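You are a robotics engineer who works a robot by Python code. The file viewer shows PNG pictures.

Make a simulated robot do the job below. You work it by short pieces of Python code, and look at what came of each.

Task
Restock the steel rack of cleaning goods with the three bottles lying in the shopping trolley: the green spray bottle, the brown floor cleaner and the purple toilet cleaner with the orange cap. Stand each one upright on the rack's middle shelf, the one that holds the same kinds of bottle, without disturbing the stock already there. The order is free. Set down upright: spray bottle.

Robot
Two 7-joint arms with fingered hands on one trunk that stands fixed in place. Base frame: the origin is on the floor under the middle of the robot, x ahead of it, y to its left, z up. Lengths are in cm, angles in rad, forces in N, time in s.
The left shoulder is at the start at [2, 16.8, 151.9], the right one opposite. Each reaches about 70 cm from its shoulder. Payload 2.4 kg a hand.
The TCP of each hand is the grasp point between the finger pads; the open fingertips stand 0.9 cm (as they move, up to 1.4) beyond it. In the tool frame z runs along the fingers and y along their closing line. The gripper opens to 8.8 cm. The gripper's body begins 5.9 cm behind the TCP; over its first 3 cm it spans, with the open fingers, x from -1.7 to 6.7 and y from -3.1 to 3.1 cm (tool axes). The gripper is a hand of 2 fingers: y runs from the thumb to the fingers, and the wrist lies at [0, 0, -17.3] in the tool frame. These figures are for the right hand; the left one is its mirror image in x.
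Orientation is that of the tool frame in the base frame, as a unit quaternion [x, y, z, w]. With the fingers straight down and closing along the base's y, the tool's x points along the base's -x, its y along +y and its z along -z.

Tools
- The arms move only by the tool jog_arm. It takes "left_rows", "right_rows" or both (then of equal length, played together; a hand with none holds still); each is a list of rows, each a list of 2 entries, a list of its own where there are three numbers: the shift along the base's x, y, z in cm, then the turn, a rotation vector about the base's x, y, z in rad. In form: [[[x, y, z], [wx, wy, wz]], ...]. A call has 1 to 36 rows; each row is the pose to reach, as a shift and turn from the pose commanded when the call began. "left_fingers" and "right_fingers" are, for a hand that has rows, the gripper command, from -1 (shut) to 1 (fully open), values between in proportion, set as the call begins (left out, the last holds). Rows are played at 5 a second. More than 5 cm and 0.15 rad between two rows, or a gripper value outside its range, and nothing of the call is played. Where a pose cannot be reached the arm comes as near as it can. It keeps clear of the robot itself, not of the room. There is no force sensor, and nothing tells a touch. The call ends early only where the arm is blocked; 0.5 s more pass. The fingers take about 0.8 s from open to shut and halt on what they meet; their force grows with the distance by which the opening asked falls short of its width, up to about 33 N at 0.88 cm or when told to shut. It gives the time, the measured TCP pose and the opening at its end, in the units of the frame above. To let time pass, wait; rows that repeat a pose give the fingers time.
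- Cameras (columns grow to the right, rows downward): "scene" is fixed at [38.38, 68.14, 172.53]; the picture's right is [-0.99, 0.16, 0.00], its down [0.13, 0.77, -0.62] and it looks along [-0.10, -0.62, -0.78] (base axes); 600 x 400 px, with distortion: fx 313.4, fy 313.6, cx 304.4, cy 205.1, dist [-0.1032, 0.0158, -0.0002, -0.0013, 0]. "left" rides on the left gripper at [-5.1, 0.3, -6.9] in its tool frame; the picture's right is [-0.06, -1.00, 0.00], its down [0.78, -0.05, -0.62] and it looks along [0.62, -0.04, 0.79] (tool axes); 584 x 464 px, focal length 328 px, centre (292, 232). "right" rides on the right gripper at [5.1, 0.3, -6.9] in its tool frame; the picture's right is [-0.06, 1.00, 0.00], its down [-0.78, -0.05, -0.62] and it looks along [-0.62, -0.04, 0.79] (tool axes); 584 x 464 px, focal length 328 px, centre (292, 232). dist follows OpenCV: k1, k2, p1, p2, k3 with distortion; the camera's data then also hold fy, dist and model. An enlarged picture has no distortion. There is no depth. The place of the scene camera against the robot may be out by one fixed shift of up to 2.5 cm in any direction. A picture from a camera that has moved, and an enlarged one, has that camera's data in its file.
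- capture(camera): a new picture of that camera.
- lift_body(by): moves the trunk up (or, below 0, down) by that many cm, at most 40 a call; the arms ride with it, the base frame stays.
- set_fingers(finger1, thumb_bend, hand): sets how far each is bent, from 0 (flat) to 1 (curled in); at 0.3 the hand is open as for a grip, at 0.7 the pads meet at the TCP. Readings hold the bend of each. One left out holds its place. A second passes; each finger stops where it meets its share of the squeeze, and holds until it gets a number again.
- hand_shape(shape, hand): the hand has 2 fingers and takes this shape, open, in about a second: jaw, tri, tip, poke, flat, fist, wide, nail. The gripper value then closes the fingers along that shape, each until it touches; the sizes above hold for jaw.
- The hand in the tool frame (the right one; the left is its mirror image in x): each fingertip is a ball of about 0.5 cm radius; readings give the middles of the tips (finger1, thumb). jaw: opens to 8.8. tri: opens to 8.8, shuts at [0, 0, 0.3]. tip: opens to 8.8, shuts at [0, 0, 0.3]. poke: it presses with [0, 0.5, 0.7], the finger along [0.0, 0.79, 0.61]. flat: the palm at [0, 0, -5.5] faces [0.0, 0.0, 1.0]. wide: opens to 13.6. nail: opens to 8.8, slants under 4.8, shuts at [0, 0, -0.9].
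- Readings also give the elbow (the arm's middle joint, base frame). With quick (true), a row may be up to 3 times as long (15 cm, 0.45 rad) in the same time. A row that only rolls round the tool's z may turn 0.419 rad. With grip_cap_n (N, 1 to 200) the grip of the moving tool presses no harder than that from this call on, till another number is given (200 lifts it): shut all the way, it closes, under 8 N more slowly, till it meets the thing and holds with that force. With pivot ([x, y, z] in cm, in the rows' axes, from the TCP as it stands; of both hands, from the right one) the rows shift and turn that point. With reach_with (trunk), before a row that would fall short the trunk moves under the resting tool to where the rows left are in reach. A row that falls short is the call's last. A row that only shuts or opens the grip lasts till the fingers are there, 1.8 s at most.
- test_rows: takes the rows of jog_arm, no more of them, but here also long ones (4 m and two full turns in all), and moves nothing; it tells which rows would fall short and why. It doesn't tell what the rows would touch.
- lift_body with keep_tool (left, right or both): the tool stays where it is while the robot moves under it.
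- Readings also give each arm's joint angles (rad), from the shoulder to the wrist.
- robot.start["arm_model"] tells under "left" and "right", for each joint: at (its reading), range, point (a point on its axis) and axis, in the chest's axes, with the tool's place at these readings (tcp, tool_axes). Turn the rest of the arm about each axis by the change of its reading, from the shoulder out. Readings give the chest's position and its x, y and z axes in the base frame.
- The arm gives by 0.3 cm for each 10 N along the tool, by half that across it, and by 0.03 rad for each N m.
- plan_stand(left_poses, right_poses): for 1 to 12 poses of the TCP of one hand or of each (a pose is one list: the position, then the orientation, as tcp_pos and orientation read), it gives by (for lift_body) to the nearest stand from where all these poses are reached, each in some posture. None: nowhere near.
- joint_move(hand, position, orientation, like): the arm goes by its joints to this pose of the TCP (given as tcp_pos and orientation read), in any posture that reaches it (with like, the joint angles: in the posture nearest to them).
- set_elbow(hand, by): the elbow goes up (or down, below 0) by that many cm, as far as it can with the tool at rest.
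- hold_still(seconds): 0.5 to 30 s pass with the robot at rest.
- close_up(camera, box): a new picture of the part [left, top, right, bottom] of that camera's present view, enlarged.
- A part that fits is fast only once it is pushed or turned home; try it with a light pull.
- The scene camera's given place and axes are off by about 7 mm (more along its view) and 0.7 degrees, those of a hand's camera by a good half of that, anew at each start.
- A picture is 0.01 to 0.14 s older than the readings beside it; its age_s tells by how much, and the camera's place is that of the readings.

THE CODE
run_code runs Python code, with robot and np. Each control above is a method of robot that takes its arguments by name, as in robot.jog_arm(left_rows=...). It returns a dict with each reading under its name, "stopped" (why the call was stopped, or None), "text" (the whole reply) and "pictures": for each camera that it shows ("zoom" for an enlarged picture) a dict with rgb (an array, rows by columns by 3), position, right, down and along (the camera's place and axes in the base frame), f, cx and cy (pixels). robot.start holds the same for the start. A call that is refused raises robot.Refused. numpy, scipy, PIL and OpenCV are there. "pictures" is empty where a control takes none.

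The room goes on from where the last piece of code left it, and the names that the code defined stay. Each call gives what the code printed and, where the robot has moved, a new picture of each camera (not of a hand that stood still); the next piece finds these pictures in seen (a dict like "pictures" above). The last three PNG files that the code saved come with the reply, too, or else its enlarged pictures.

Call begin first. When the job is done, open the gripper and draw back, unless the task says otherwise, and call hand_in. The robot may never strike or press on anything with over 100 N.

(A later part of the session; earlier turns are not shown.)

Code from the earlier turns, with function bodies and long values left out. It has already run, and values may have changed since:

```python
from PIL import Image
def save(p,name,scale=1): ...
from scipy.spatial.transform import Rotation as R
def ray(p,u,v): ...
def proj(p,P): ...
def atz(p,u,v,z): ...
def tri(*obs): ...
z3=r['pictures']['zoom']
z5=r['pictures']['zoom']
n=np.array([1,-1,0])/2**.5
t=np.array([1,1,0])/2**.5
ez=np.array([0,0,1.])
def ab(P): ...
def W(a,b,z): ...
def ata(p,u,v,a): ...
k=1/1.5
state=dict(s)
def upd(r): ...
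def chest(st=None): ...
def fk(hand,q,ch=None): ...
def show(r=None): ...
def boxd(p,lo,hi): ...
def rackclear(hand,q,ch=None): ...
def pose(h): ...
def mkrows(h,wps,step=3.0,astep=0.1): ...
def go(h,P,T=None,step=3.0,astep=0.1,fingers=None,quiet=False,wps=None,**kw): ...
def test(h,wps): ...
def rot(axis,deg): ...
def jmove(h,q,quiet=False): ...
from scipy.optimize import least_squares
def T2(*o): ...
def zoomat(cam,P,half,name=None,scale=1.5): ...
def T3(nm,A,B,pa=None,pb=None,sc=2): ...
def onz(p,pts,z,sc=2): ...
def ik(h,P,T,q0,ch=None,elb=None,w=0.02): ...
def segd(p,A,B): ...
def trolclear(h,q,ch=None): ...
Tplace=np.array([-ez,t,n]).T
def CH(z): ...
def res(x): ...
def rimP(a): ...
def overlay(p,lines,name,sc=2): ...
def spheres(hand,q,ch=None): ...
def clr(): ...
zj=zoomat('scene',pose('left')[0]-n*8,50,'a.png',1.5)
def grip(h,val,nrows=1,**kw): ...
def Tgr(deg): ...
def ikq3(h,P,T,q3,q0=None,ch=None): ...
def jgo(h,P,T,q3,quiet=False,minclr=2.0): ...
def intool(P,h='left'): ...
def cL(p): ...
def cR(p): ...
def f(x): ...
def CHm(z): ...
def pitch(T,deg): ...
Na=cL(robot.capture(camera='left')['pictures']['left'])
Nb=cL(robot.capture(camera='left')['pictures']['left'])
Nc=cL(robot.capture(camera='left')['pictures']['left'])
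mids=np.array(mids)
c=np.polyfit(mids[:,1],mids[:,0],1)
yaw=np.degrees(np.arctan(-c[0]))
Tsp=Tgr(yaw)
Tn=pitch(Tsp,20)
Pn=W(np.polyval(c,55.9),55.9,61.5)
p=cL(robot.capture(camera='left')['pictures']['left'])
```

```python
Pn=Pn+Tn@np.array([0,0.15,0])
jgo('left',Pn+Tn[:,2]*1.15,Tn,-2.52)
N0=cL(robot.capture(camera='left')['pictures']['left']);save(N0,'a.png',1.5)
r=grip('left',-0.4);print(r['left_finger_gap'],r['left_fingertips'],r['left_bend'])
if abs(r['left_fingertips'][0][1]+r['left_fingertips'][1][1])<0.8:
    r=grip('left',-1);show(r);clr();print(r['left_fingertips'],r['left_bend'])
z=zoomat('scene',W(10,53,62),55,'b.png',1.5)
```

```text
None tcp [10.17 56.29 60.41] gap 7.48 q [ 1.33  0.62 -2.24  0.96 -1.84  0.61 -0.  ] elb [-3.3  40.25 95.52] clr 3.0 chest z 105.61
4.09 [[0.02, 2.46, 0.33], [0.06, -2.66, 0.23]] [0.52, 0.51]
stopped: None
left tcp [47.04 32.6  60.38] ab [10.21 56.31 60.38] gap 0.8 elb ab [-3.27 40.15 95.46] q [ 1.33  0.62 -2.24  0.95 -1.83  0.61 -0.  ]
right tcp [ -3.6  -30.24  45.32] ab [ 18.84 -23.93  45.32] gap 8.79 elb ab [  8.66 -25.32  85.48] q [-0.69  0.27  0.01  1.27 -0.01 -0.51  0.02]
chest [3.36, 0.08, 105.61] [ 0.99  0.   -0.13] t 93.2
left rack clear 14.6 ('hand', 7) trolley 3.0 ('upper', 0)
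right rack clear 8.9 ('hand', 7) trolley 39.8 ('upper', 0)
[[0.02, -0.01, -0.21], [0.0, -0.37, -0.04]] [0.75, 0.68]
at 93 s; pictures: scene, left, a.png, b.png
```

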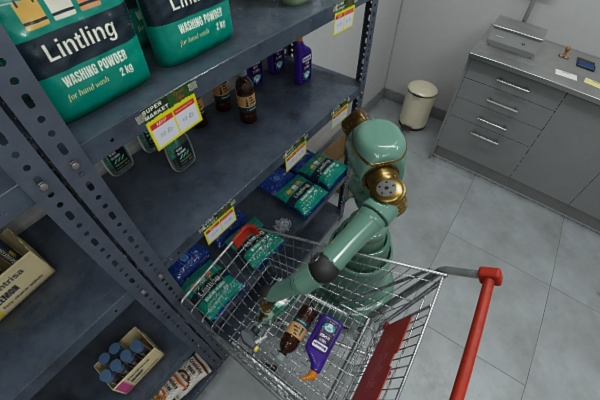

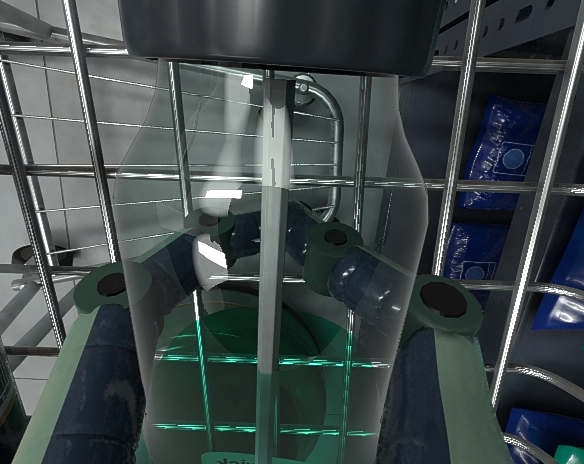

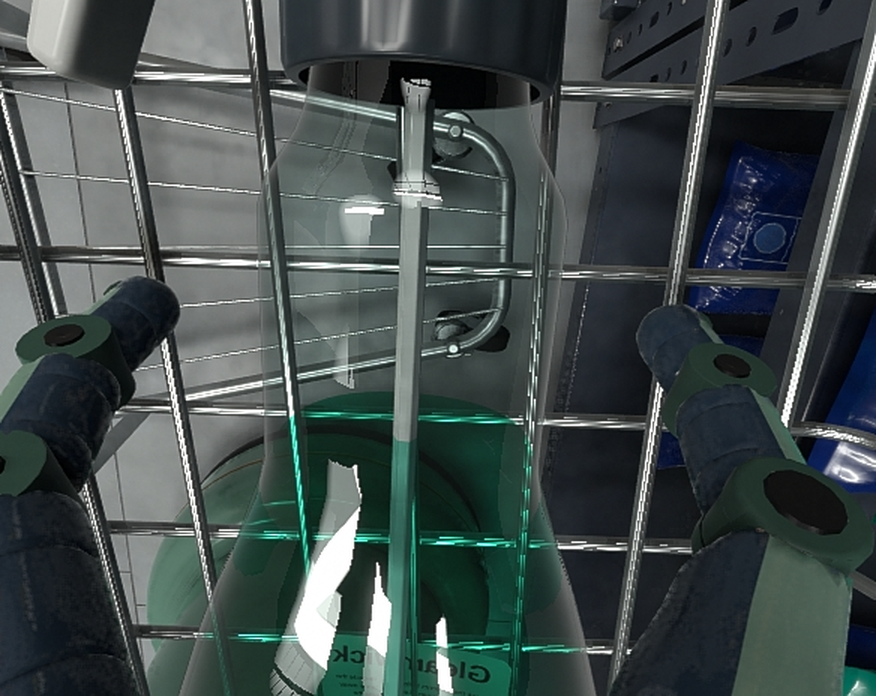

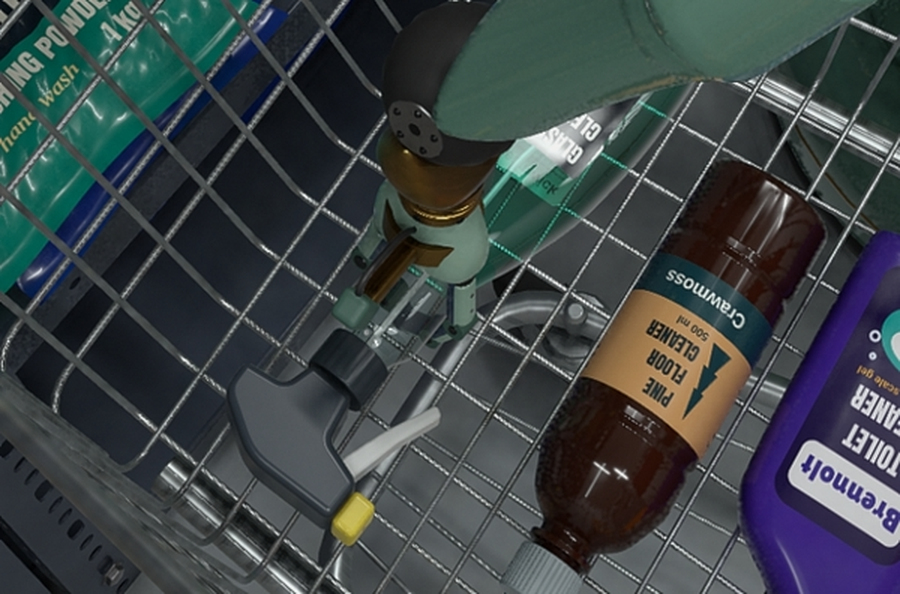

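```python
go('left',None,wps=[(W(10.25,55.5,65),Tn),(W(10.3,53.8,69.3),pitch(Tsp,24))],step=0.8,astep=0.03);clr();print(state['left_fingertips'],state['left_bend'])
z=zoomat('scene',W(10,53,68),55,'b.png',1.5)
```

```text
stopped: None
left tcp [45.17 30.77 69.42] ab [10.18 53.7  69.42] gap 0.73 elb ab [ -8.45  42.19 101.4 ] q [ 1.54  0.87 -2.12  1.52 -2.18  0.94  0.27]
right tcp [ -3.6  -30.24  45.33] ab [ 18.84 -23.93  45.33] gap 8.79 elb ab [  8.72 -25.38  85.85] q [-0.69  0.27  0.    1.26 -0.01 -0.5   0.02]
chest [3.34, 0.11, 105.89] [ 0.99 -0.   -0.12] t 96.7
left rack clear 14.5 ('hand', 7) trolley 6.2 ('upper', 0)
right rack clear 8.9 ('hand', 7) trolley 39.9 ('upper', 0)
[[0.08, 0.21, 0.09], [0.02, -0.13, -0.38]] [0.73, 0.68]
at 97 s; pictures: scene, left, b.png
```

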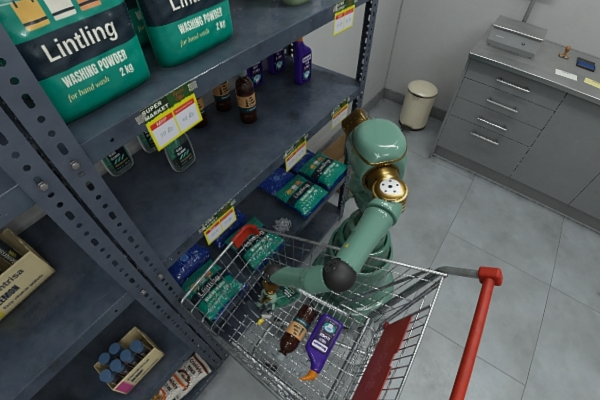

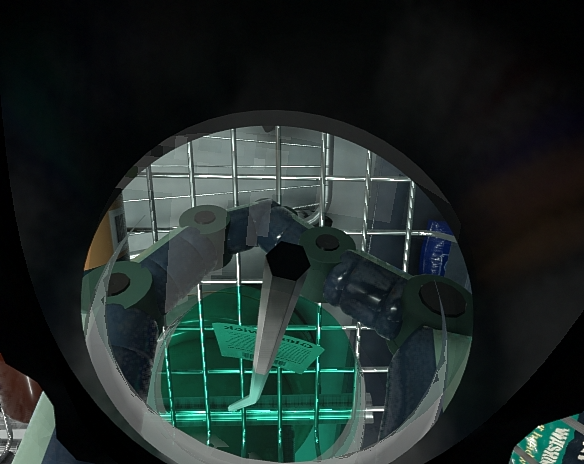

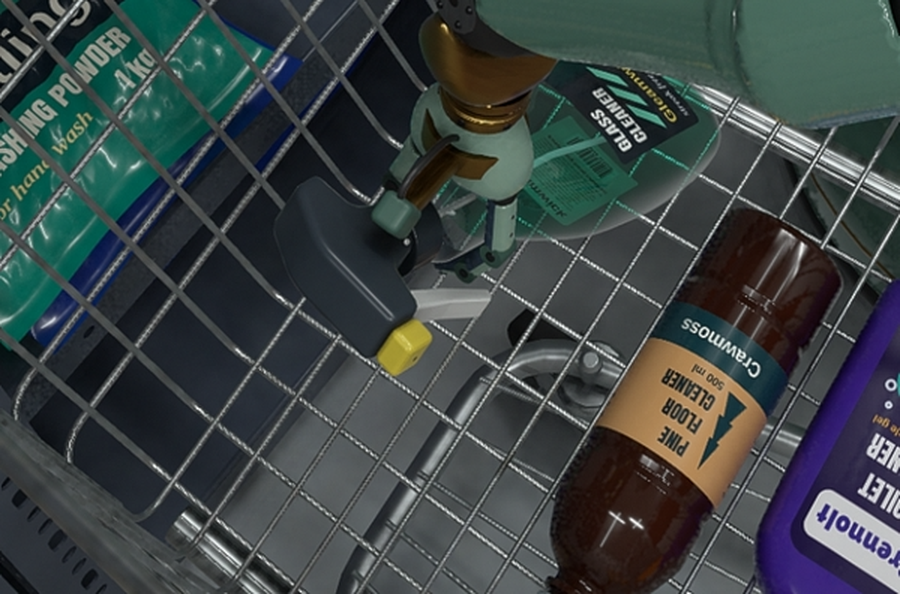

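```python
go('left',None,wps=[(W(10.3,53.8,74),pitch(Tsp,34)),(W(10,55,82),pitch(Tsp,45))],step=0.8,astep=0.03);clr();print(state['left_fingertips'],state['left_bend'])
z=zoomat('scene',W(10,52,76),60,'b.png',1.5)
```

```text
stopped: None
left tcp [45.97 31.85 81.97] ab [ 9.98 55.03 81.97] gap 0.69 elb ab [-12.18  42.19 105.51] q [ 1.76  1.02 -2.09  1.89 -2.49  1.35  0.41]
right tcp [ -3.59 -30.23  45.33] ab [ 18.84 -23.91  45.33] gap 8.79 elb ab [  8.72 -25.38  85.85] q [-0.69  0.27  0.    1.26 -0.01 -0.5   0.02]
chest [3.35, 0.13, 105.88] [ 0.99 -0.   -0.12] t 100.6
left rack clear 16.5 ('fore2', 1) trolley 7.5 ('fore2', 0)
right rack clear 8.9 ('hand', 7) trolley 39.9 ('upper', 0)
[[-0.08, -0.01, -0.14], [0.02, -0.36, 0.09]] [0.75, 0.68]
at 101 s; pictures: scene, left, b.png
```

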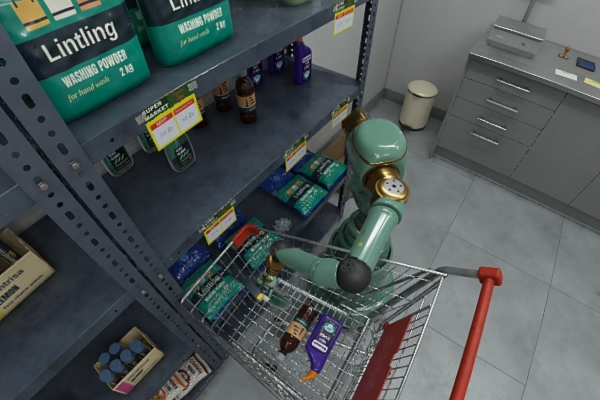

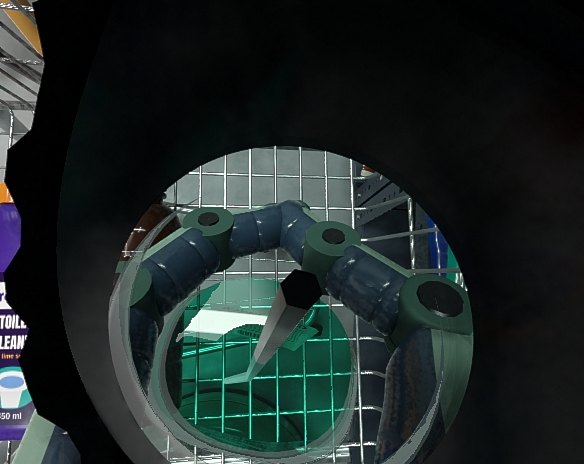

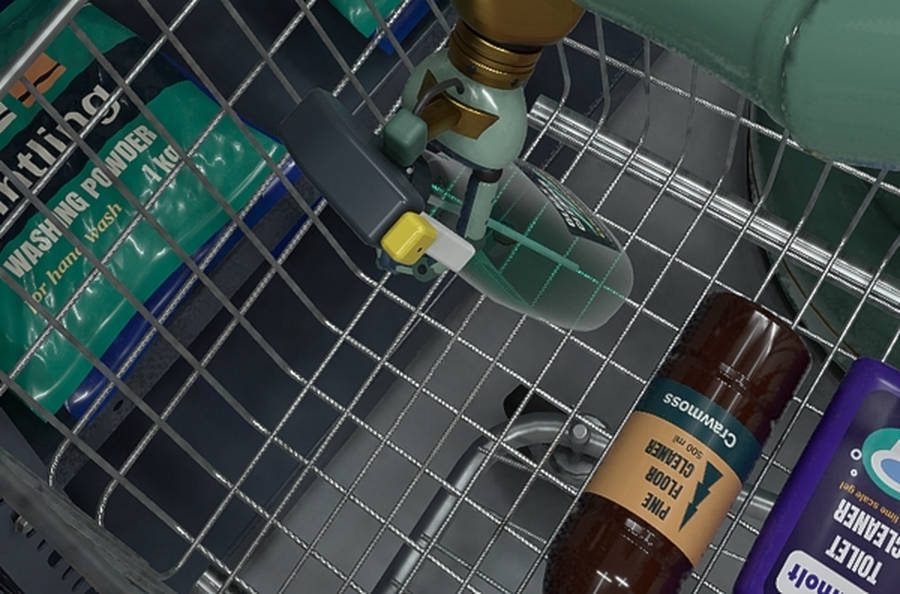

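```python
r=upd(robot.lift_body(by=12));show(r);clr()
r=upd(robot.lift_body(by=13));show(r);clr();print(state['left_fingertips'],state['left_bend'])
z=zoomat('scene',W(10,52,102),70,'b.png',1.5)
```

```text
stopped: None
left tcp [46.15 31.83 93.82] ab [10.13 55.14 93.82] gap 0.68 elb ab [-14.09  40.33 111.49] q [ 1.24  1.03 -1.48  1.82 -2.62  1.47  0.17]
right tcp [ -3.56 -30.09  57.26] ab [ 18.76 -23.79  57.26] gap 8.79 elb ab [  7.68 -26.04  97.19] q [-0.73  0.28  0.    1.29  0.   -0.55  0.01]
chest [1.76, 0.11, 117.47] [ 1.    0.   -0.06] t 102.6
left rack clear 14.7 ('hand', 1) trolley 15.3 ('hand', 1)
right rack clear 8.2 ('hand', 7) trolley 45.8 ('upper', 0)
stopped: None
left tcp [ 46.01  31.96 106.82] ab [  9.93  55.13 106.82] gap 0.69 elb ab [-14.48  38.83 121.48] q [ 0.99  0.98 -1.19  1.77 -2.71  1.51  0.03]
right tcp [ -3.51 -30.17  70.23] ab [ 18.85 -23.82  70.23] gap 8.79 elb ab [  7.76 -26.79 109.74] q [-0.75  0.28 -0.01  1.29  0.01 -0.57  0.01]
chest [0.74, 0.06, 130.51] [ 1.    0.   -0.02] t 104.8
left rack clear 16.2 ('hand', 1) trolley 23.7 ('upper', 4)
right rack clear 8.4 ('hand', 7) trolley 50.0 ('fore2', 0)
[[-0.09, 0.18, 0.11], [0.05, -0.15, -0.18]] [0.73, 0.69]
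at 105 s; pictures: scene, right, left, b.png
```

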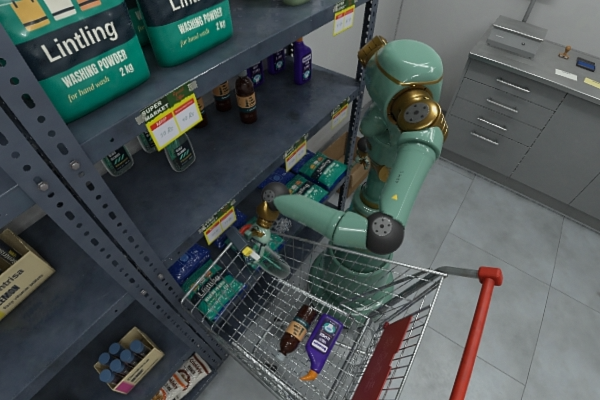

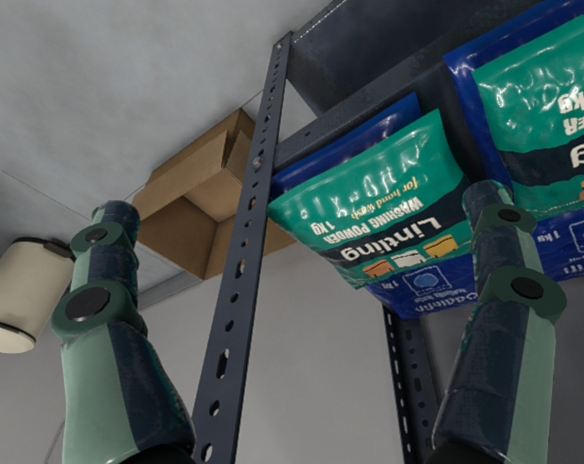

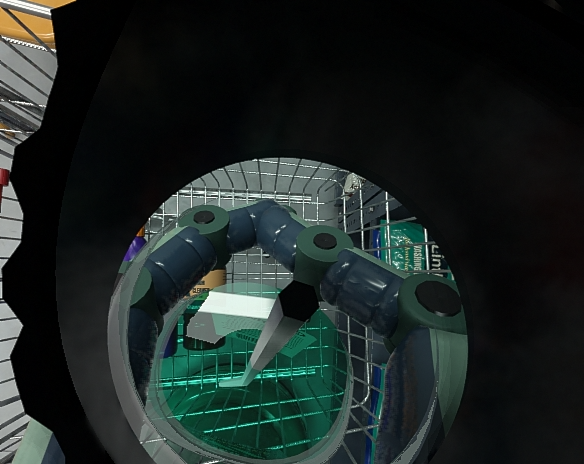

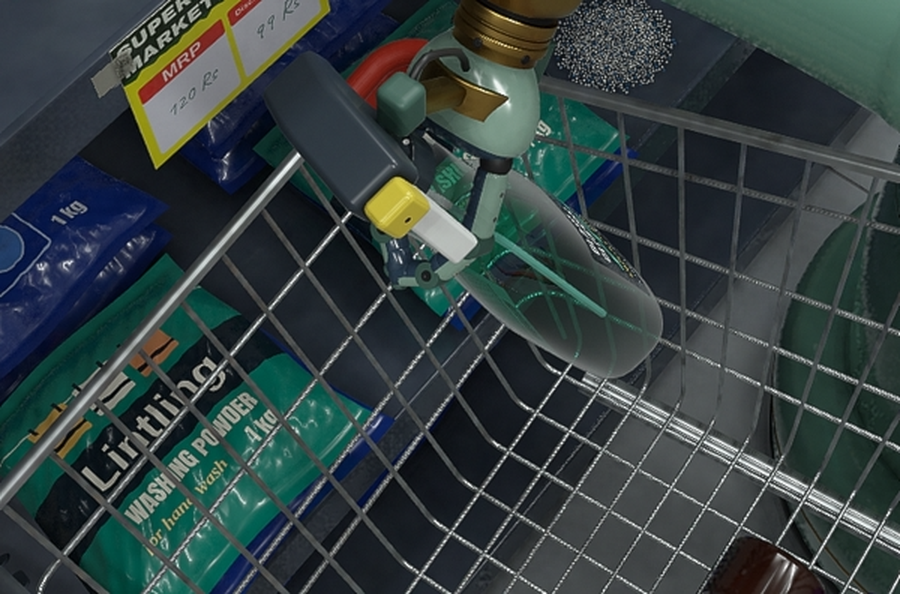

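```python
def Typ(yaw,p): return pitch(Tgr(yaw),p)
print(np.abs(Typ(-90,90)-Tplace).max())
w=[(W(12,52,114),Typ(-20,55)),(W(15,47,119),Typ(-55,66)),(W(19,42,120),Typ(-90,75))]
print(test('left',w))
go('left',None,wps=w,step=1.2,astep=0.06);clr();print(state['left_fingertips'],state['left_bend'])
z=zoomat('scene',W(16,42,113),70,'b.png',1.5)
```

```text
2.220446049250313e-16
every row is in reach
left fingertips at the last pose, as now bent (base frame): [[43.4, 16.2, 120.1], [43.0, 16.2, 120.2]]
stopped: None
left tcp [ 43.11  16.16 120.1 ] ab [ 19.06  41.91 120.1 ] gap 0.7 elb ab [-22.32  37.96 128.66] q [ 1.35  1.34 -1.53  2.07 -1.33  0.12 -1.97]
right tcp [ -3.52 -30.17  70.28] ab [ 18.84 -23.82  70.28] gap 8.79 elb ab [  7.62 -26.59 109.89] q [-0.74  0.28 -0.01  1.28  0.   -0.56  0.01]
chest [0.65, 0.11, 130.85] [ 1.    0.   -0.02] t 111.1
left rack clear 14.4 ('hand', 2) trolley 23.2 ('upper', 4)
right rack clear 8.4 ('hand', 7) trolley 50.0 ('fore2', 0)
[[-0.04, 0.08, -0.08], [0.01, -0.31, -0.03]] [0.75, 0.69]
at 111 s; pictures: scene, left, b.png
```

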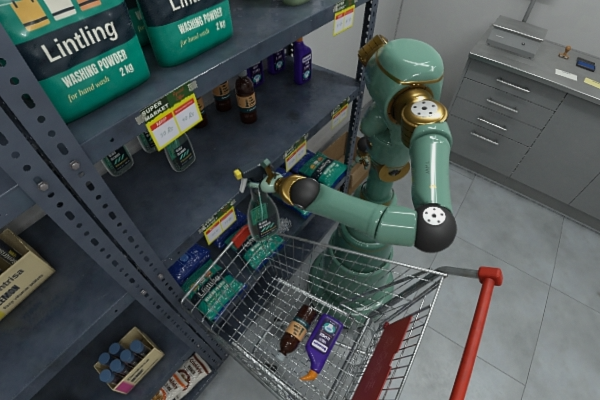

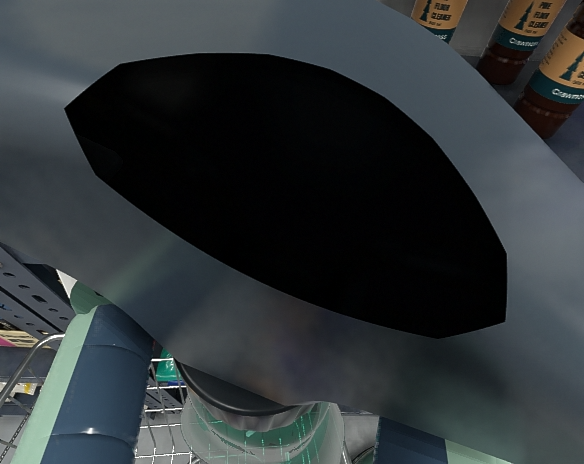

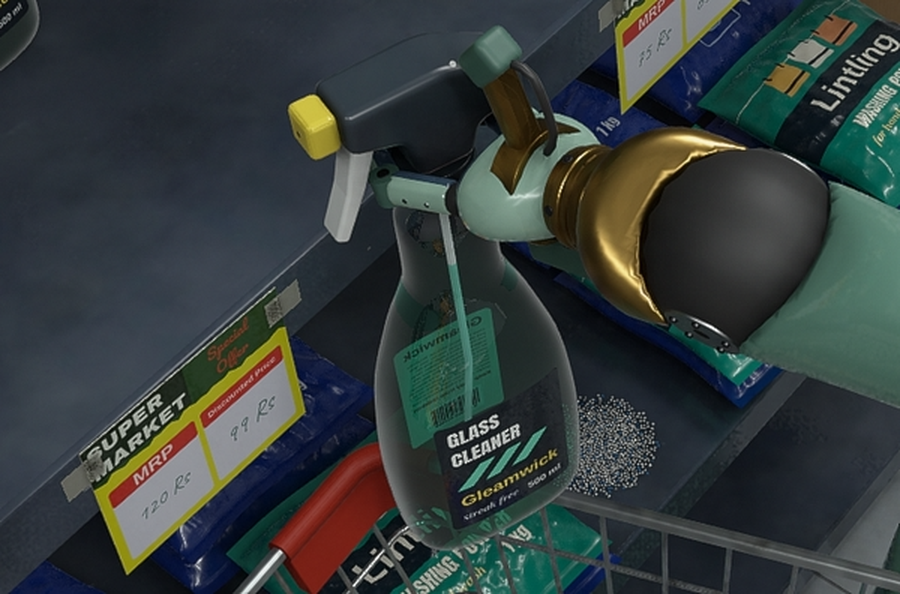

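```python
Tobs=np.array([-n,ez,t]).T;print(np.linalg.det(Tobs))
qr=np.array(state['right_joint angles'])
for P in (W(19,16,106),W(18,18,104),W(19,12,106)):
  for T,nm in ((Tobs,'A'),(rot(n,15)@Tobs,'up15')):
    for el in (W(10,-25,100),W(18,-15,100)):
        q,e=ik('right',P,T,np.array([-0.2,0.2,-0.6,1.8,0.3,0,0]),elb=el);tcp,Tq,pts,_=fk('right',q)
        print(ab(P),nm,round(e,2),q,'elb',ab(pts[3]),'wr',pts[5],rackclear('right',q))
```

```text
0.9999999999999999
[ 19.  16. 106.] A 0.0 [-0.59  0.3  -0.29  2.27 -1.58  0.38  1.65] elb [  9.6  -24.52 107.97] wr [ 12.51 -14.36 105.99] (np.float64(8.499075063031805), 'hand', 1)
[ 19.  16. 106.] A 0.01 [-0.51  0.51 -0.44  2.27 -1.43  0.14  1.59] elb [ 14.97 -25.96 108.62] wr [ 12.51 -14.35 105.99] (np.float64(8.498370437649235), 'hand', 1)
[ 19.  16. 106.] up15 0.0 [-0.54  0.29 -0.32  2.07 -0.7   0.53  0.78] elb [ 10.11 -23.49 107.29] wr [ 12.92 -13.94 101.52] (np.float64(7.821122906025596), 'fore2', 1)
[ 19.  16. 106.] up15 0.01 [-0.43  0.51 -0.53  2.07 -0.1   0.43  0.27] elb [ 15.9  -24.8  107.93] wr [ 12.92 -13.94 101.52] (np.float64(7.81918023534121), 'fore2', 1)
[ 18.  18. 104.] A 0.0 [-0.52  0.29 -0.39  2.16 -1.5   0.31  1.53] elb [ 10.37 -23.05 107.01] wr [ 13.21 -12.23 103.99] (np.float64(8.841357218007577), 'hand', 1)
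[ 18.  18. 104.] A 0.01 [-0.39  0.51 -0.59  2.16 -0.74  0.06  0.89] elb [ 16.51 -24.12 107.58] wr [ 13.21 -12.23 104.  ] (np.float64(8.841050311895371), 'hand', 1)
[ 18.  18. 104.] up15 0.0 [-0.46  0.27 -0.42  1.95 -0.58  0.52  0.63] elb [ 10.79 -21.8  106.33] wr [ 13.63 -11.82  99.52] (np.float64(8.53322309004239), 'hand', 1)
[ 18.  18. 104.] up15 0.0 [-0.32  0.49 -0.66  1.95  0.09  0.45  0.05] elb [ 17.04 -22.71 106.88] wr [ 13.63 -11.82  99.52] (np.float64(8.532839405157759), 'hand', 1)
[ 19.  12. 106.] A 0.0 [-0.75  0.31 -0.15  2.32 -1.33  0.47  1.42] elb [  7.64 -27.27 110.39] wr [  9.68 -17.18 105.99] (np.float64(8.497218159474984), 'hand', 1)
[ 19.  12. 106.] A 0.01 [-0.7   0.53 -0.3   2.32 -0.99  0.25  1.15] elb [ 13.03 -29.14 111.19] wr [  9.68 -17.18 105.99] (np.float64(8.496517757396052), 'hand', 1)
[ 19.  12. 106.] up15 0.0 [-0.68  0.31 -0.21  2.12 -0.67  0.64  0.78] elb [  8.54 -26.19 109.31] wr [ 10.09 -16.76 101.52] (np.float64(7.819511388866112), 'fore2', 1)
[ 19.  12. 106.] up15 0.01 [-0.59  0.56 -0.42  2.12 -0.15  0.53  0.31] elb [ 14.79 -27.93 110.13] wr [ 10.1  -16.76 101.52] (np.float64(7.818358430291222), 'fore2', 1)
at 111 s; pictures: none, as the robot has not moved
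```

```python
qobs,e=ik('right',W(18,16,105),rot(n,10)@Tobs,np.array([-0.5,0.29,-0.32,2.07,-0.9,0.5,0.9]),elb=W(10,-23,107));print(qobs,e)
path=[qr,np.array([-0.68,0.2,-0.15,1.35,-0.1,-0.3,0.2]),np.array([-0.6,0.17,-0.3,1.5,-0.4,0.1,0.5]),np.array([-0.56,0.22,-0.36,1.8,-0.7,0.35,0.8]),qobs]
for A,B in zip(path[:-1],path[1:]):
    for u in (.33,.66,1):
        q=A+(B-A)*u;tcp,T,pts,_=fk('right',q);c=rackclear('right',q)
        print(ab(tcp),'elb',pts[3],'wr',pts[5],'z',T[:,2],round(c[0],1),c[1:],'rad',np.hypot(*pts[5][:2]).round(1),np.hypot(*tcp[:2]).round(1),round(trolclear('right',q)[0],1))
    print()
```

```text
[-0.57  0.29 -0.34  2.1  -0.83  0.45  0.88] 0.0005950720481255829
[ 18.55 -19.65  69.98] elb [-13.39 -23.51 109.61] wr [ -2.43 -24.53  87.03] z [ 0.1  -0.14 -0.99] 8.7 ('hand', 7) rad 24.7 27.0 47.3
[ 18.3  -15.1   70.08] elb [-13.11 -22.7  109.18] wr [ -1.45 -22.29  86.93] z [ 0.21 -0.08 -0.97] 8.9 ('hand', 7) rad 22.3 23.7 43.7
[ 17.89 -10.36  70.66] elb [-12.81 -21.86 108.76] wr [ -0.44 -19.98  86.98] z [ 0.33  0.   -0.94] 9.4 ('hand', 7) rad 20.0 20.7 40.0

[18.86 -4.49 72.69] elb [-12.28 -21.46 108.33] wr [  1.37 -18.06  87.52] z [ 0.51  0.09 -0.86] 9.2 ('hand', 7) rad 18.1 19.4 35.5
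[19.07  1.16 75.54] elb [-11.75 -21.07 107.91] wr [  3.08 -16.15  88.25] z [ 0.65  0.2  -0.73] 11.0 ('hand', 7) rad 16.4 19.1 30.3
[18.48  6.49 79.2 ] elb [-11.19 -20.66 107.51] wr [  4.72 -14.21  89.18] z [ 0.75  0.33 -0.58] 12.7 ('upper', 3) rad 15.0 19.6 24.8

[19.13 10.01 83.68] elb [-10.86 -21.05 107.39] wr [  6.68 -13.68  91.  ] z [ 0.8   0.42 -0.42] 11.0 ('hand', 1) rad 15.2 21.6 21.7
[19.06 12.89 88.43] elb [-10.53 -21.44 107.28] wr [  8.39 -13.15  93.  ] z [ 0.82  0.51 -0.26] 9.8 ('hand', 1) rad 15.6 23.0 20.3
[18.31 15.12 93.41] elb [-10.19 -21.85 107.18] wr [  9.88 -12.6   95.24] z [ 0.79  0.6  -0.11] 9.3 ('hand', 1) rad 16.0 23.7 18.1

[18.53 15.71 97.24] elb [-10.2  -22.49 107.33] wr [ 10.78 -12.91  97.38] z [ 0.78  0.63 -0.01] 8.8 ('hand', 1) rad 16.8 24.3 17.8
[ 18.42  16.   101.08] elb [-10.2  -23.13 107.49] wr [ 11.47 -13.19  99.61] z [0.74 0.66 0.08] 8.5 ('hand', 1) rad 17.5 24.4 18.6
[ 18.  16. 105.] elb [-10.2  -23.79 107.68] wr [ 11.98 -13.46 101.99] z [0.7  0.7  0.17] 8.8 ('hand', 1) rad 18.0 24.1 20.2
at 111 s; pictures: none, as the robot has not moved
```

```python
rpath=[qr,np.array([-0.68,0.23,-0.13,1.38,-0.1,-0.3,0.2]),np.array([-0.6,0.22,-0.27,1.56,-0.4,0.05,0.5]),np.array([-0.56,0.26,-0.33,1.83,-0.7,0.35,0.8]),qobs]
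for q in rpath[1:]:
    print(rackclear('right',q))
    e=jmove('right',q)
    if e>0.2: break
clr()
```

```text
(np.float64(7.308460006380386), 'hand', 7)
right jmove None [-0.7   0.24 -0.13  1.41 -0.1  -0.3   0.21] err 0.025 elb [  7.  -25.1 108.9] tcp [ 20.17 -10.6   71.45]
(np.float64(10.656361257729017), 'hand', 7)
right jmove None [-0.61  0.24 -0.28  1.57 -0.09  0.06  0.21] err 0.311 elb [  8.35 -23.7  107.68] tcp [21.61  5.56 79.93]
left rack clear 14.4 ('hand', 2) trolley 23.3 ('upper', 4)
right rack clear 10.7 ('hand', 7) trolley 26.3 ('hand', 0)
at 113 s; pictures: scene, right
```

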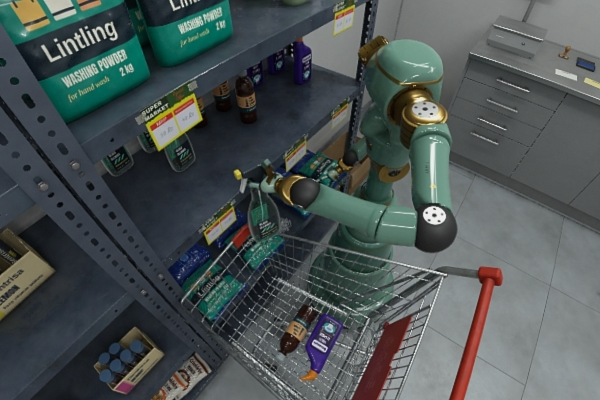

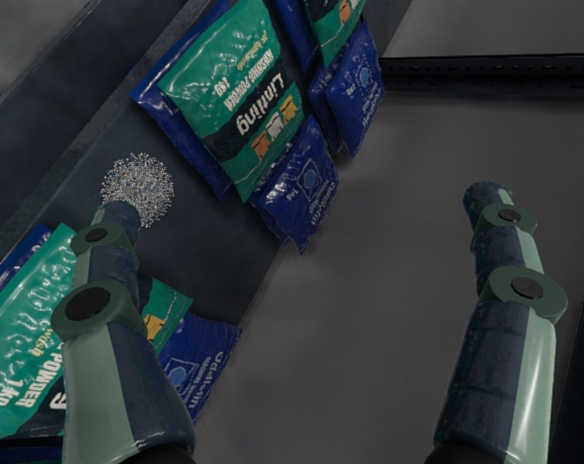

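```python
for q in rpath[3:]:
    e=jmove('right',q)
clr()
def upR(p,name,sc=1.5):
    im=Image.fromarray(p['rgb'].astype(np.uint8));im=im.resize((int(im.width*sc),int(im.height*sc)),Image.LANCZOS);im.save(name)
```

```text
right jmove None [-0.57  0.28 -0.34  1.85 -0.64  0.34  0.75] err 0.058 elb [  9.75 -23.71 107.33] tcp [20.03 14.43 93.92]
right jmove None [-0.57  0.33 -0.36  2.12 -0.76  0.43  0.82] err 0.074 elb [ 10.39 -24.59 107.69] tcp [ 18.21  16.   104.79]
left rack clear 14.3 ('hand', 2) trolley 23.3 ('upper', 4)
right rack clear 8.7 ('hand', 1) trolley 20.4 ('hand', 0)
at 115 s; pictures: scene, right
```

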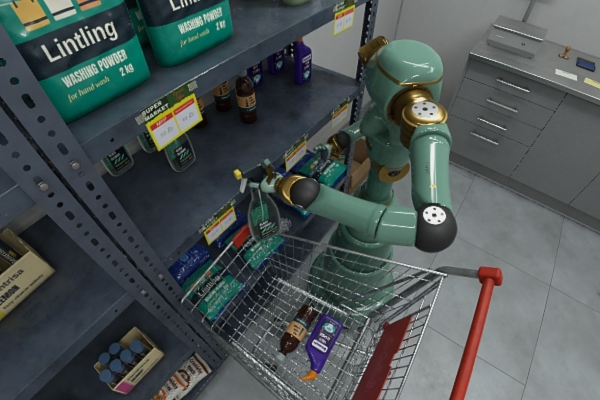

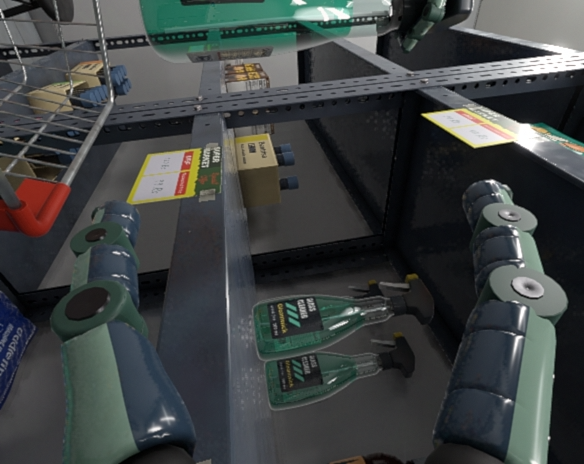

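```python
go('left',W(26,34,124.5),Typ(-90,86),step=0.8,astep=0.03);clr()
upd(robot.hold_still(seconds=1))
def rotsave(p,name,sc=2):
    im=Image.fromarray(p['rgb'].astype(np.uint8));im=im.resize((int(im.width*sc),int(im.height*sc)),Image.LANCZOS);im.save(name)
Ro=cR(robot.capture(camera='right')['pictures']['right']);rotsave(Ro,'a.png')
zs=zoomat('scene',W(23,34,114),70,'b.png',2)
```

```text
stopped: None
left tcp [ 42.46   5.53 124.58] ab [ 26.11  33.93 124.58] gap 0.71 elb ab [-15.24  38.46 120.27] q [ 0.85  0.97 -0.89  2.23 -2.6   0.44 -0.87]
right tcp [ 24.21  -1.61 104.78] ab [ 18.26  15.98 104.78] gap 8.79 elb ab [ 10.39 -24.59 107.69] q [-0.57  0.33 -0.36  2.12 -0.76  0.43  0.82]
chest [0.85, 0.13, 130.4] [ 1.    0.   -0.02] t 118.7
left rack clear 6.8 ('hand', 2) trolley 22.2 ('upper', 4)
right rack clear 8.7 ('hand', 1) trolley 20.3 ('hand', 0)
at 120 s; pictures: scene, left, a.png, b.png
```

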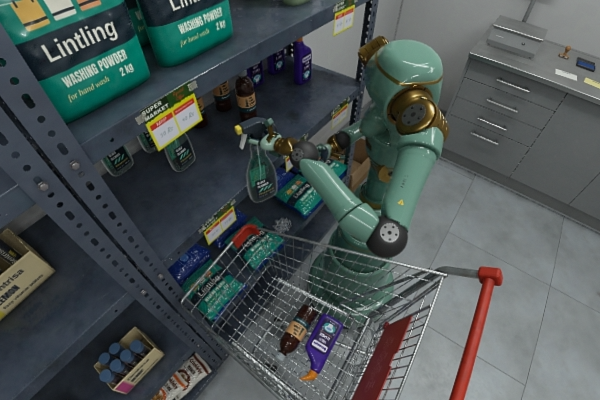

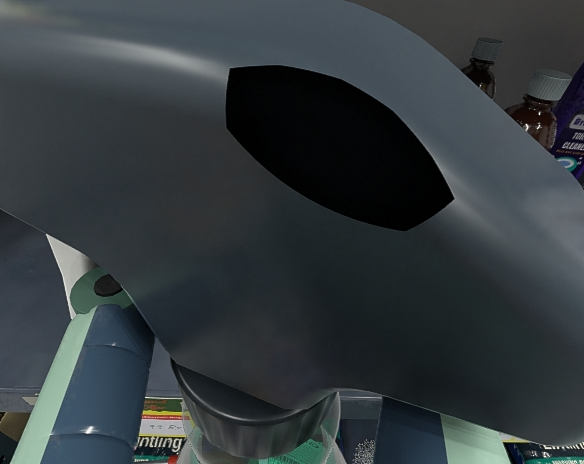

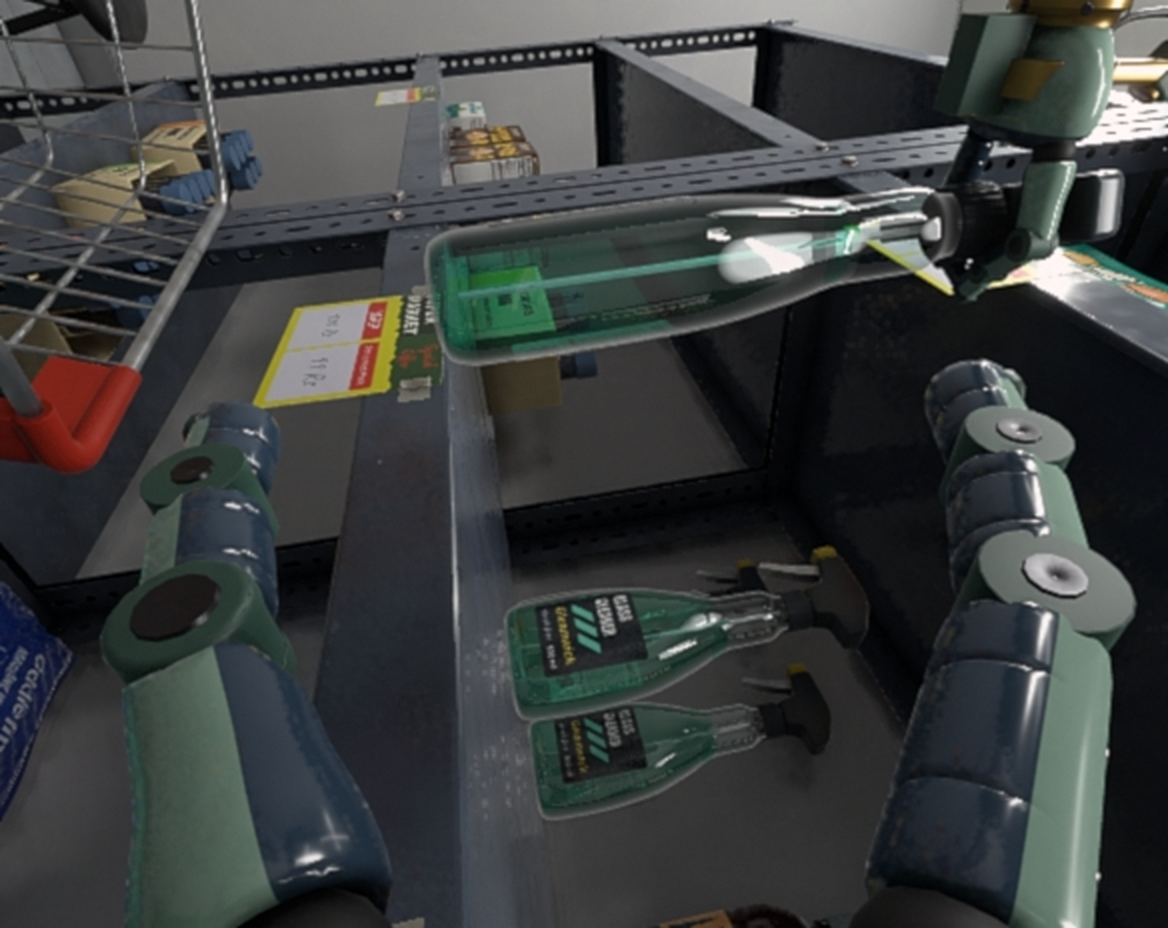

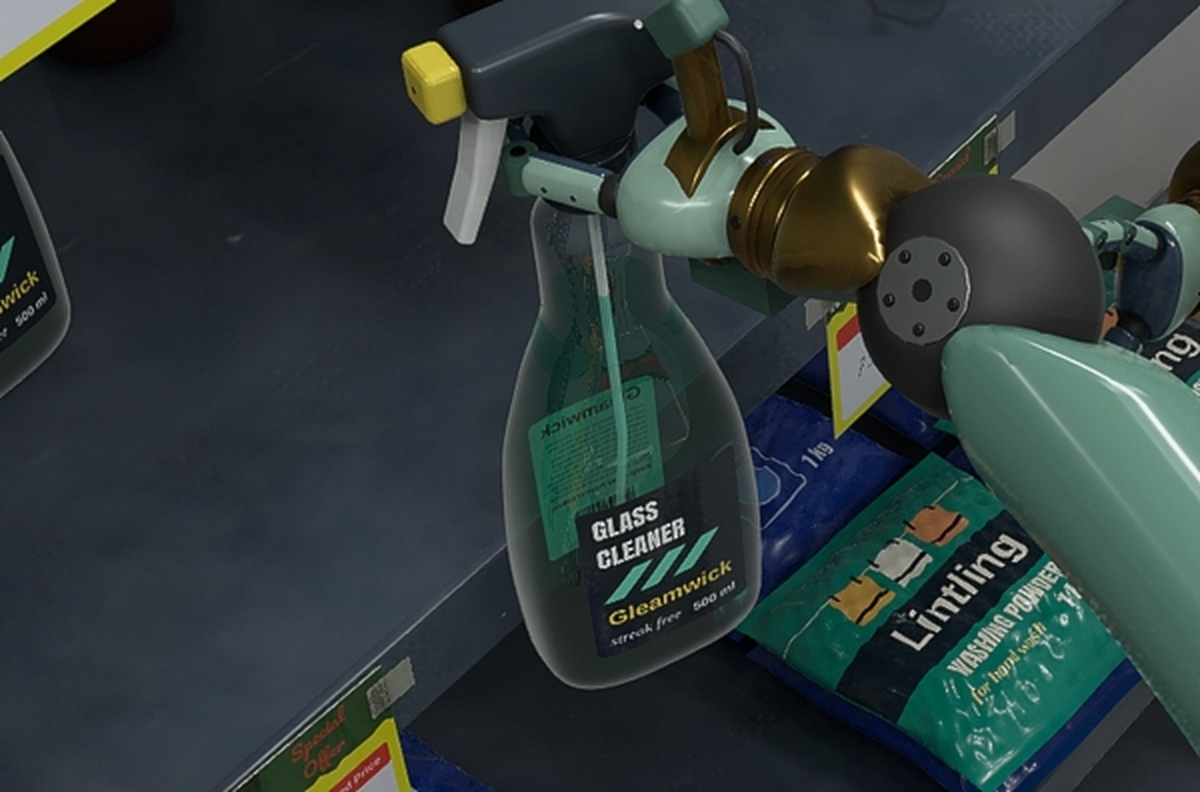

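```python
pts=[(W(3.8,64.4,61.2),z3,279*k,399*k),(W(4.75,59.05,61.5),z3,315*k,333*k),(W(-10.5,63,59.3),z3,442*k,510*k),(W(30.97,40.8,90.4),z5,747*k,385*k),(W(52.68,38.98,104.94),z5,604*k,208*k),
     (W(18.2,41.94+4.88,117.88),zj,97*k,255*k),(W(18.2,41.94-4.95,117.88),zj,347*k,35*k),(W(-9.27,44.14,61.9),z3,566*k,279*k)]
def cS(p,x=None):
    x=SX if x is None else x
    q=dict(p);Rr=R.from_rotvec(x[3:]);q['position']=np.array(p['position'])+x[:3]
    for kk in('right','down','along'): q[kk]=Rr.apply(p[kk])
    return q
def f(x):
    out=[]
    for P,p,u,v in pts:
        o,d=ray(cS(p,x),u,v);e=(P-o)-d*((P-o)@d);out+=list(e/0.3)
    return out+list(x[:3]/2)+list(x[3:]/0.012)
o=least_squares(f,np.zeros(6));SX=o.x;print(SX[:3],np.degrees(SX[3:]),np.array(o.fun[:-6]).reshape(-1,3)*0.3)
zsc=cS(zs)
b0=T3('base',(433,300),(668,628),Ro,zsc);b1=T3('collar bottom',(940,228),(592,190),Ro,zsc);b2=T3('liquid top tube',(848,240),(603,296),Ro,zsc)
print('tilt',np.degrees(np.arctan2((b1-b0)[:2],(b1-b0)[2])),np.linalg.norm(b1-b0))
for u,v in [(447,480),(455,700),(462,920)]: print('edge',ab(ata(Ro,u/2,v/2,31.2)))
print('top label bottom',ab(ata(Ro,951/2,293/2,31.0)),ab(ata(Ro,866/2,241/2,31.0)),'top shelf lower edge',ab(ata(Ro,1100/2,355/2,31.2)),ab(ata(Ro,1165/2,412/2,31.2)))
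print('top label',[ab(ata(cS(z5),u*k,v*k,31)) for u,v in [(524,192),(649,105),(320,228)]])
```

```text
[-0.14  1.5   1.24] [0.22 0.27 0.79] [[-0.1  -0.02 -0.  ]
 [-0.07 -0.16  0.04]
 [ 0.17  0.08 -0.01]
 [ 0.1  -0.24  0.2 ]
 [ 0.28  0.2  -0.12]
 [-0.23 -0.08  0.04]
 [ 0.02  0.08 -0.08]
 [-0.18  0.18 -0.03]]
base [ 23.12  33.48 101.38] [0. 0.]
collar bottom [ 23.11  34.09 122.4 ] [0.02 0.02]
liquid top tube [ 23.13  34.24 118.34] [0.1 0.1]
tilt [-0.03  1.67] 21.03868704001448
edge [ 31.2   32.78 100.36]
edge [ 31.2   21.64 100.49]
edge [ 31.2   15.62 100.54]
top label bottom [ 31.    43.17 131.31] [ 31.    52.84 131.01] top shelf lower edge [ 31.2   34.63 134.06] [ 31.2   29.47 132.83]
top label [array([ 31.  ,  55.03, 130.57]), array([ 31.  ,  42.52, 131.06]), array([ 31.  ,  67.58, 136.55])]
at 120 s; pictures: none, as the robot has not moved
```

```python
zr=cR(robot.close_up(camera='right',box=[384,60,584,219])['pictures']['zoom'])
overlay(zr,[[W(31.2,b,z) for b in (25,45,66)] for z in (134,136,140.3)]+[[pose('left')[0]]],'a.png')
S=cS(robot.capture(camera='scene')['pictures']['scene'])
overlay(S,[[W(31.2,b,z) for b in np.linspace(-40,66,10)] for z in (100.3,136,140.3)],'b.png')
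```

```text
at 120 s; pictures: a.png, b.png
```

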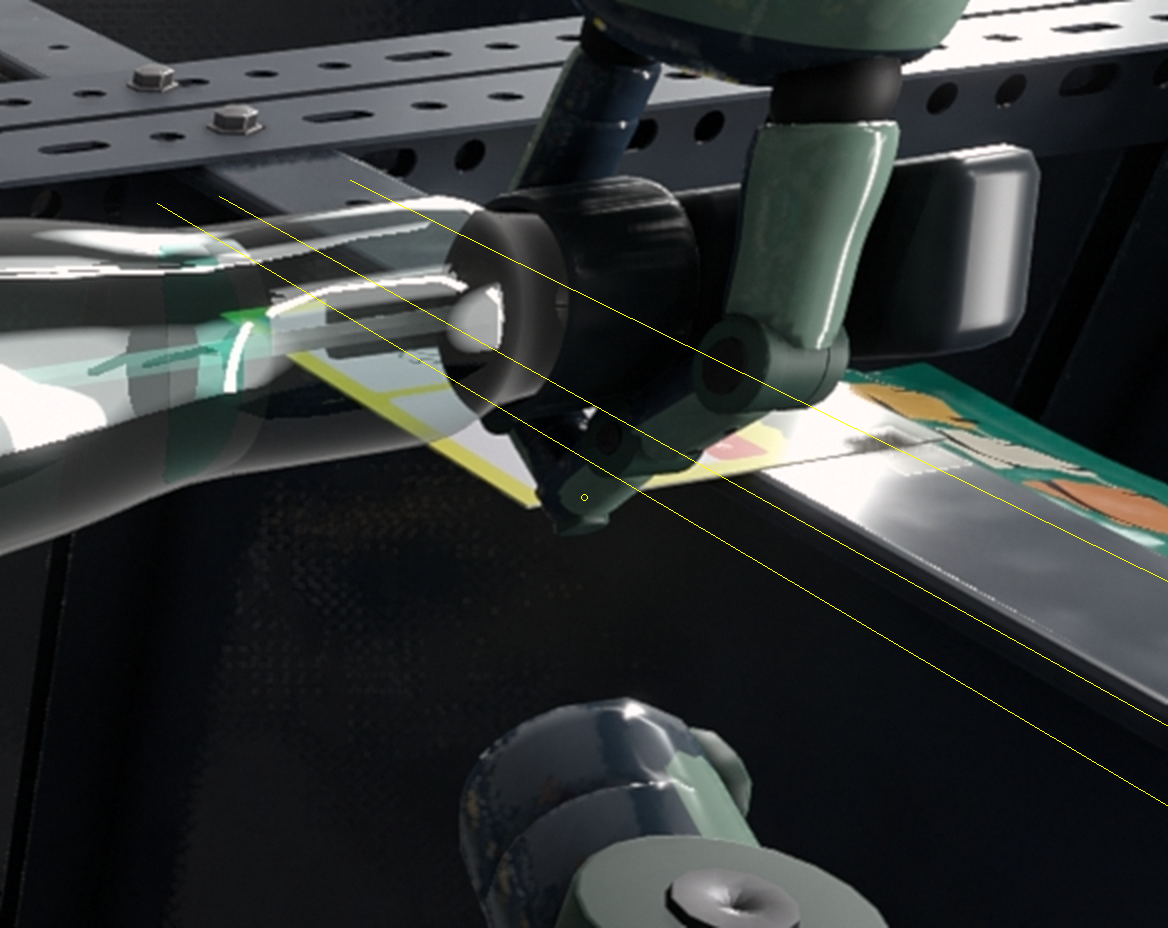

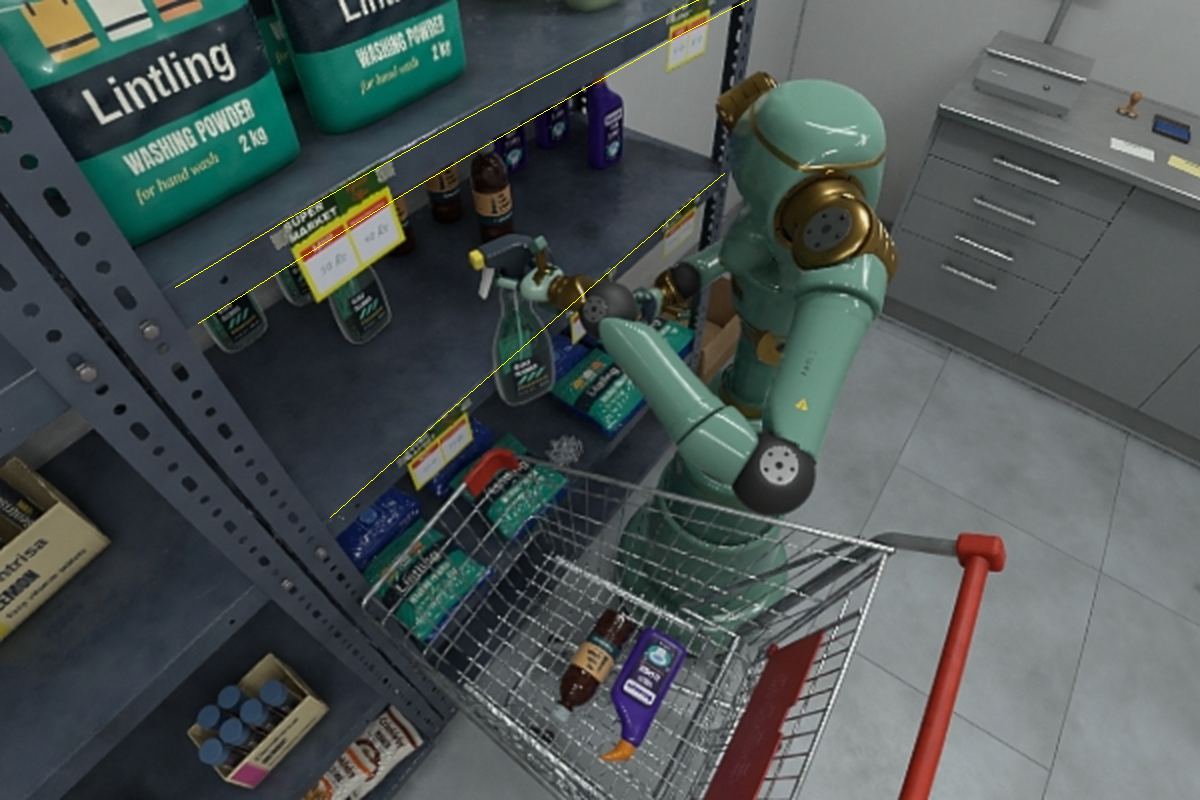

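```python
Tp=Typ(-90,87)
w=[(W(26,33,125.8),Tp),(W(46.3,33,125.8),Tp),(W(46.3,38.5,125.3),Tp)]
print(test('left',w))
go('left',None,wps=w[:2],step=0.9);clr()
go('left',None,wps=w[2:],step=0.6);clr()
upd(robot.hold_still(seconds=1))
def zoomR(P,half,name):
    z=cR(zoomat('right',P,half));rotsave(z,name,1.5);return z
zr=zoomR(W(43,38.5,106),110,'a.png')
zs=cS(zoomat('scene',W(43,38.5,108),60,'b.png',1.5))
```

```text
every row is in reach
left fingertips at the last pose, as now bent (base frame): [[59.7, -5.4, 125.2], [59.7, -5.8, 125.2]]
stopped: None
left tcp [ 55.94  -9.4  125.64] ab [ 46.2   32.91 125.64] gap 0.71 elb ab [  4.24  34.54 120.66] q [ 1.17  0.26 -1.05  1.41 -2.55  0.39 -1.1 ]
right tcp [ 24.1   -1.56 104.74] ab [ 18.14  15.94 104.74] gap 8.79 elb ab [ 10.22 -24.37 107.89] q [-0.58  0.33 -0.36  2.12 -0.76  0.44  0.81]
chest [0.9, -0.03, 130.6] [ 1.    0.   -0.02] t 125.7
left rack clear 1.4 ('hand', 0) trolley 26.4 ('upper', 0)
right rack clear 8.6 ('hand', 1) trolley 20.5 ('hand', 0)
stopped: None
left tcp [ 59.88  -5.52 125.4 ] ab [ 46.24  38.44 125.4 ] gap 0.69 elb ab [  3.84  36.62 126.22] q [ 1.41  0.34 -1.39  1.19 -2.13  0.09 -1.23]
right tcp [ 24.1   -1.54 104.74] ab [ 18.13  15.95 104.74] gap 8.79 elb ab [ 10.22 -24.37 107.89] q [-0.58  0.33 -0.36  2.12 -0.76  0.44  0.81]
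chest [0.92, -0.0, 130.6] [ 1.    0.   -0.02] t 128.9
left rack clear 0.9 ('fore2', 2) trolley 31.5 ('upper', 0)
right rack clear 8.7 ('hand', 1) trolley 20.5 ('hand', 0)
at 130 s; pictures: scene, left, a.png, b.png
```

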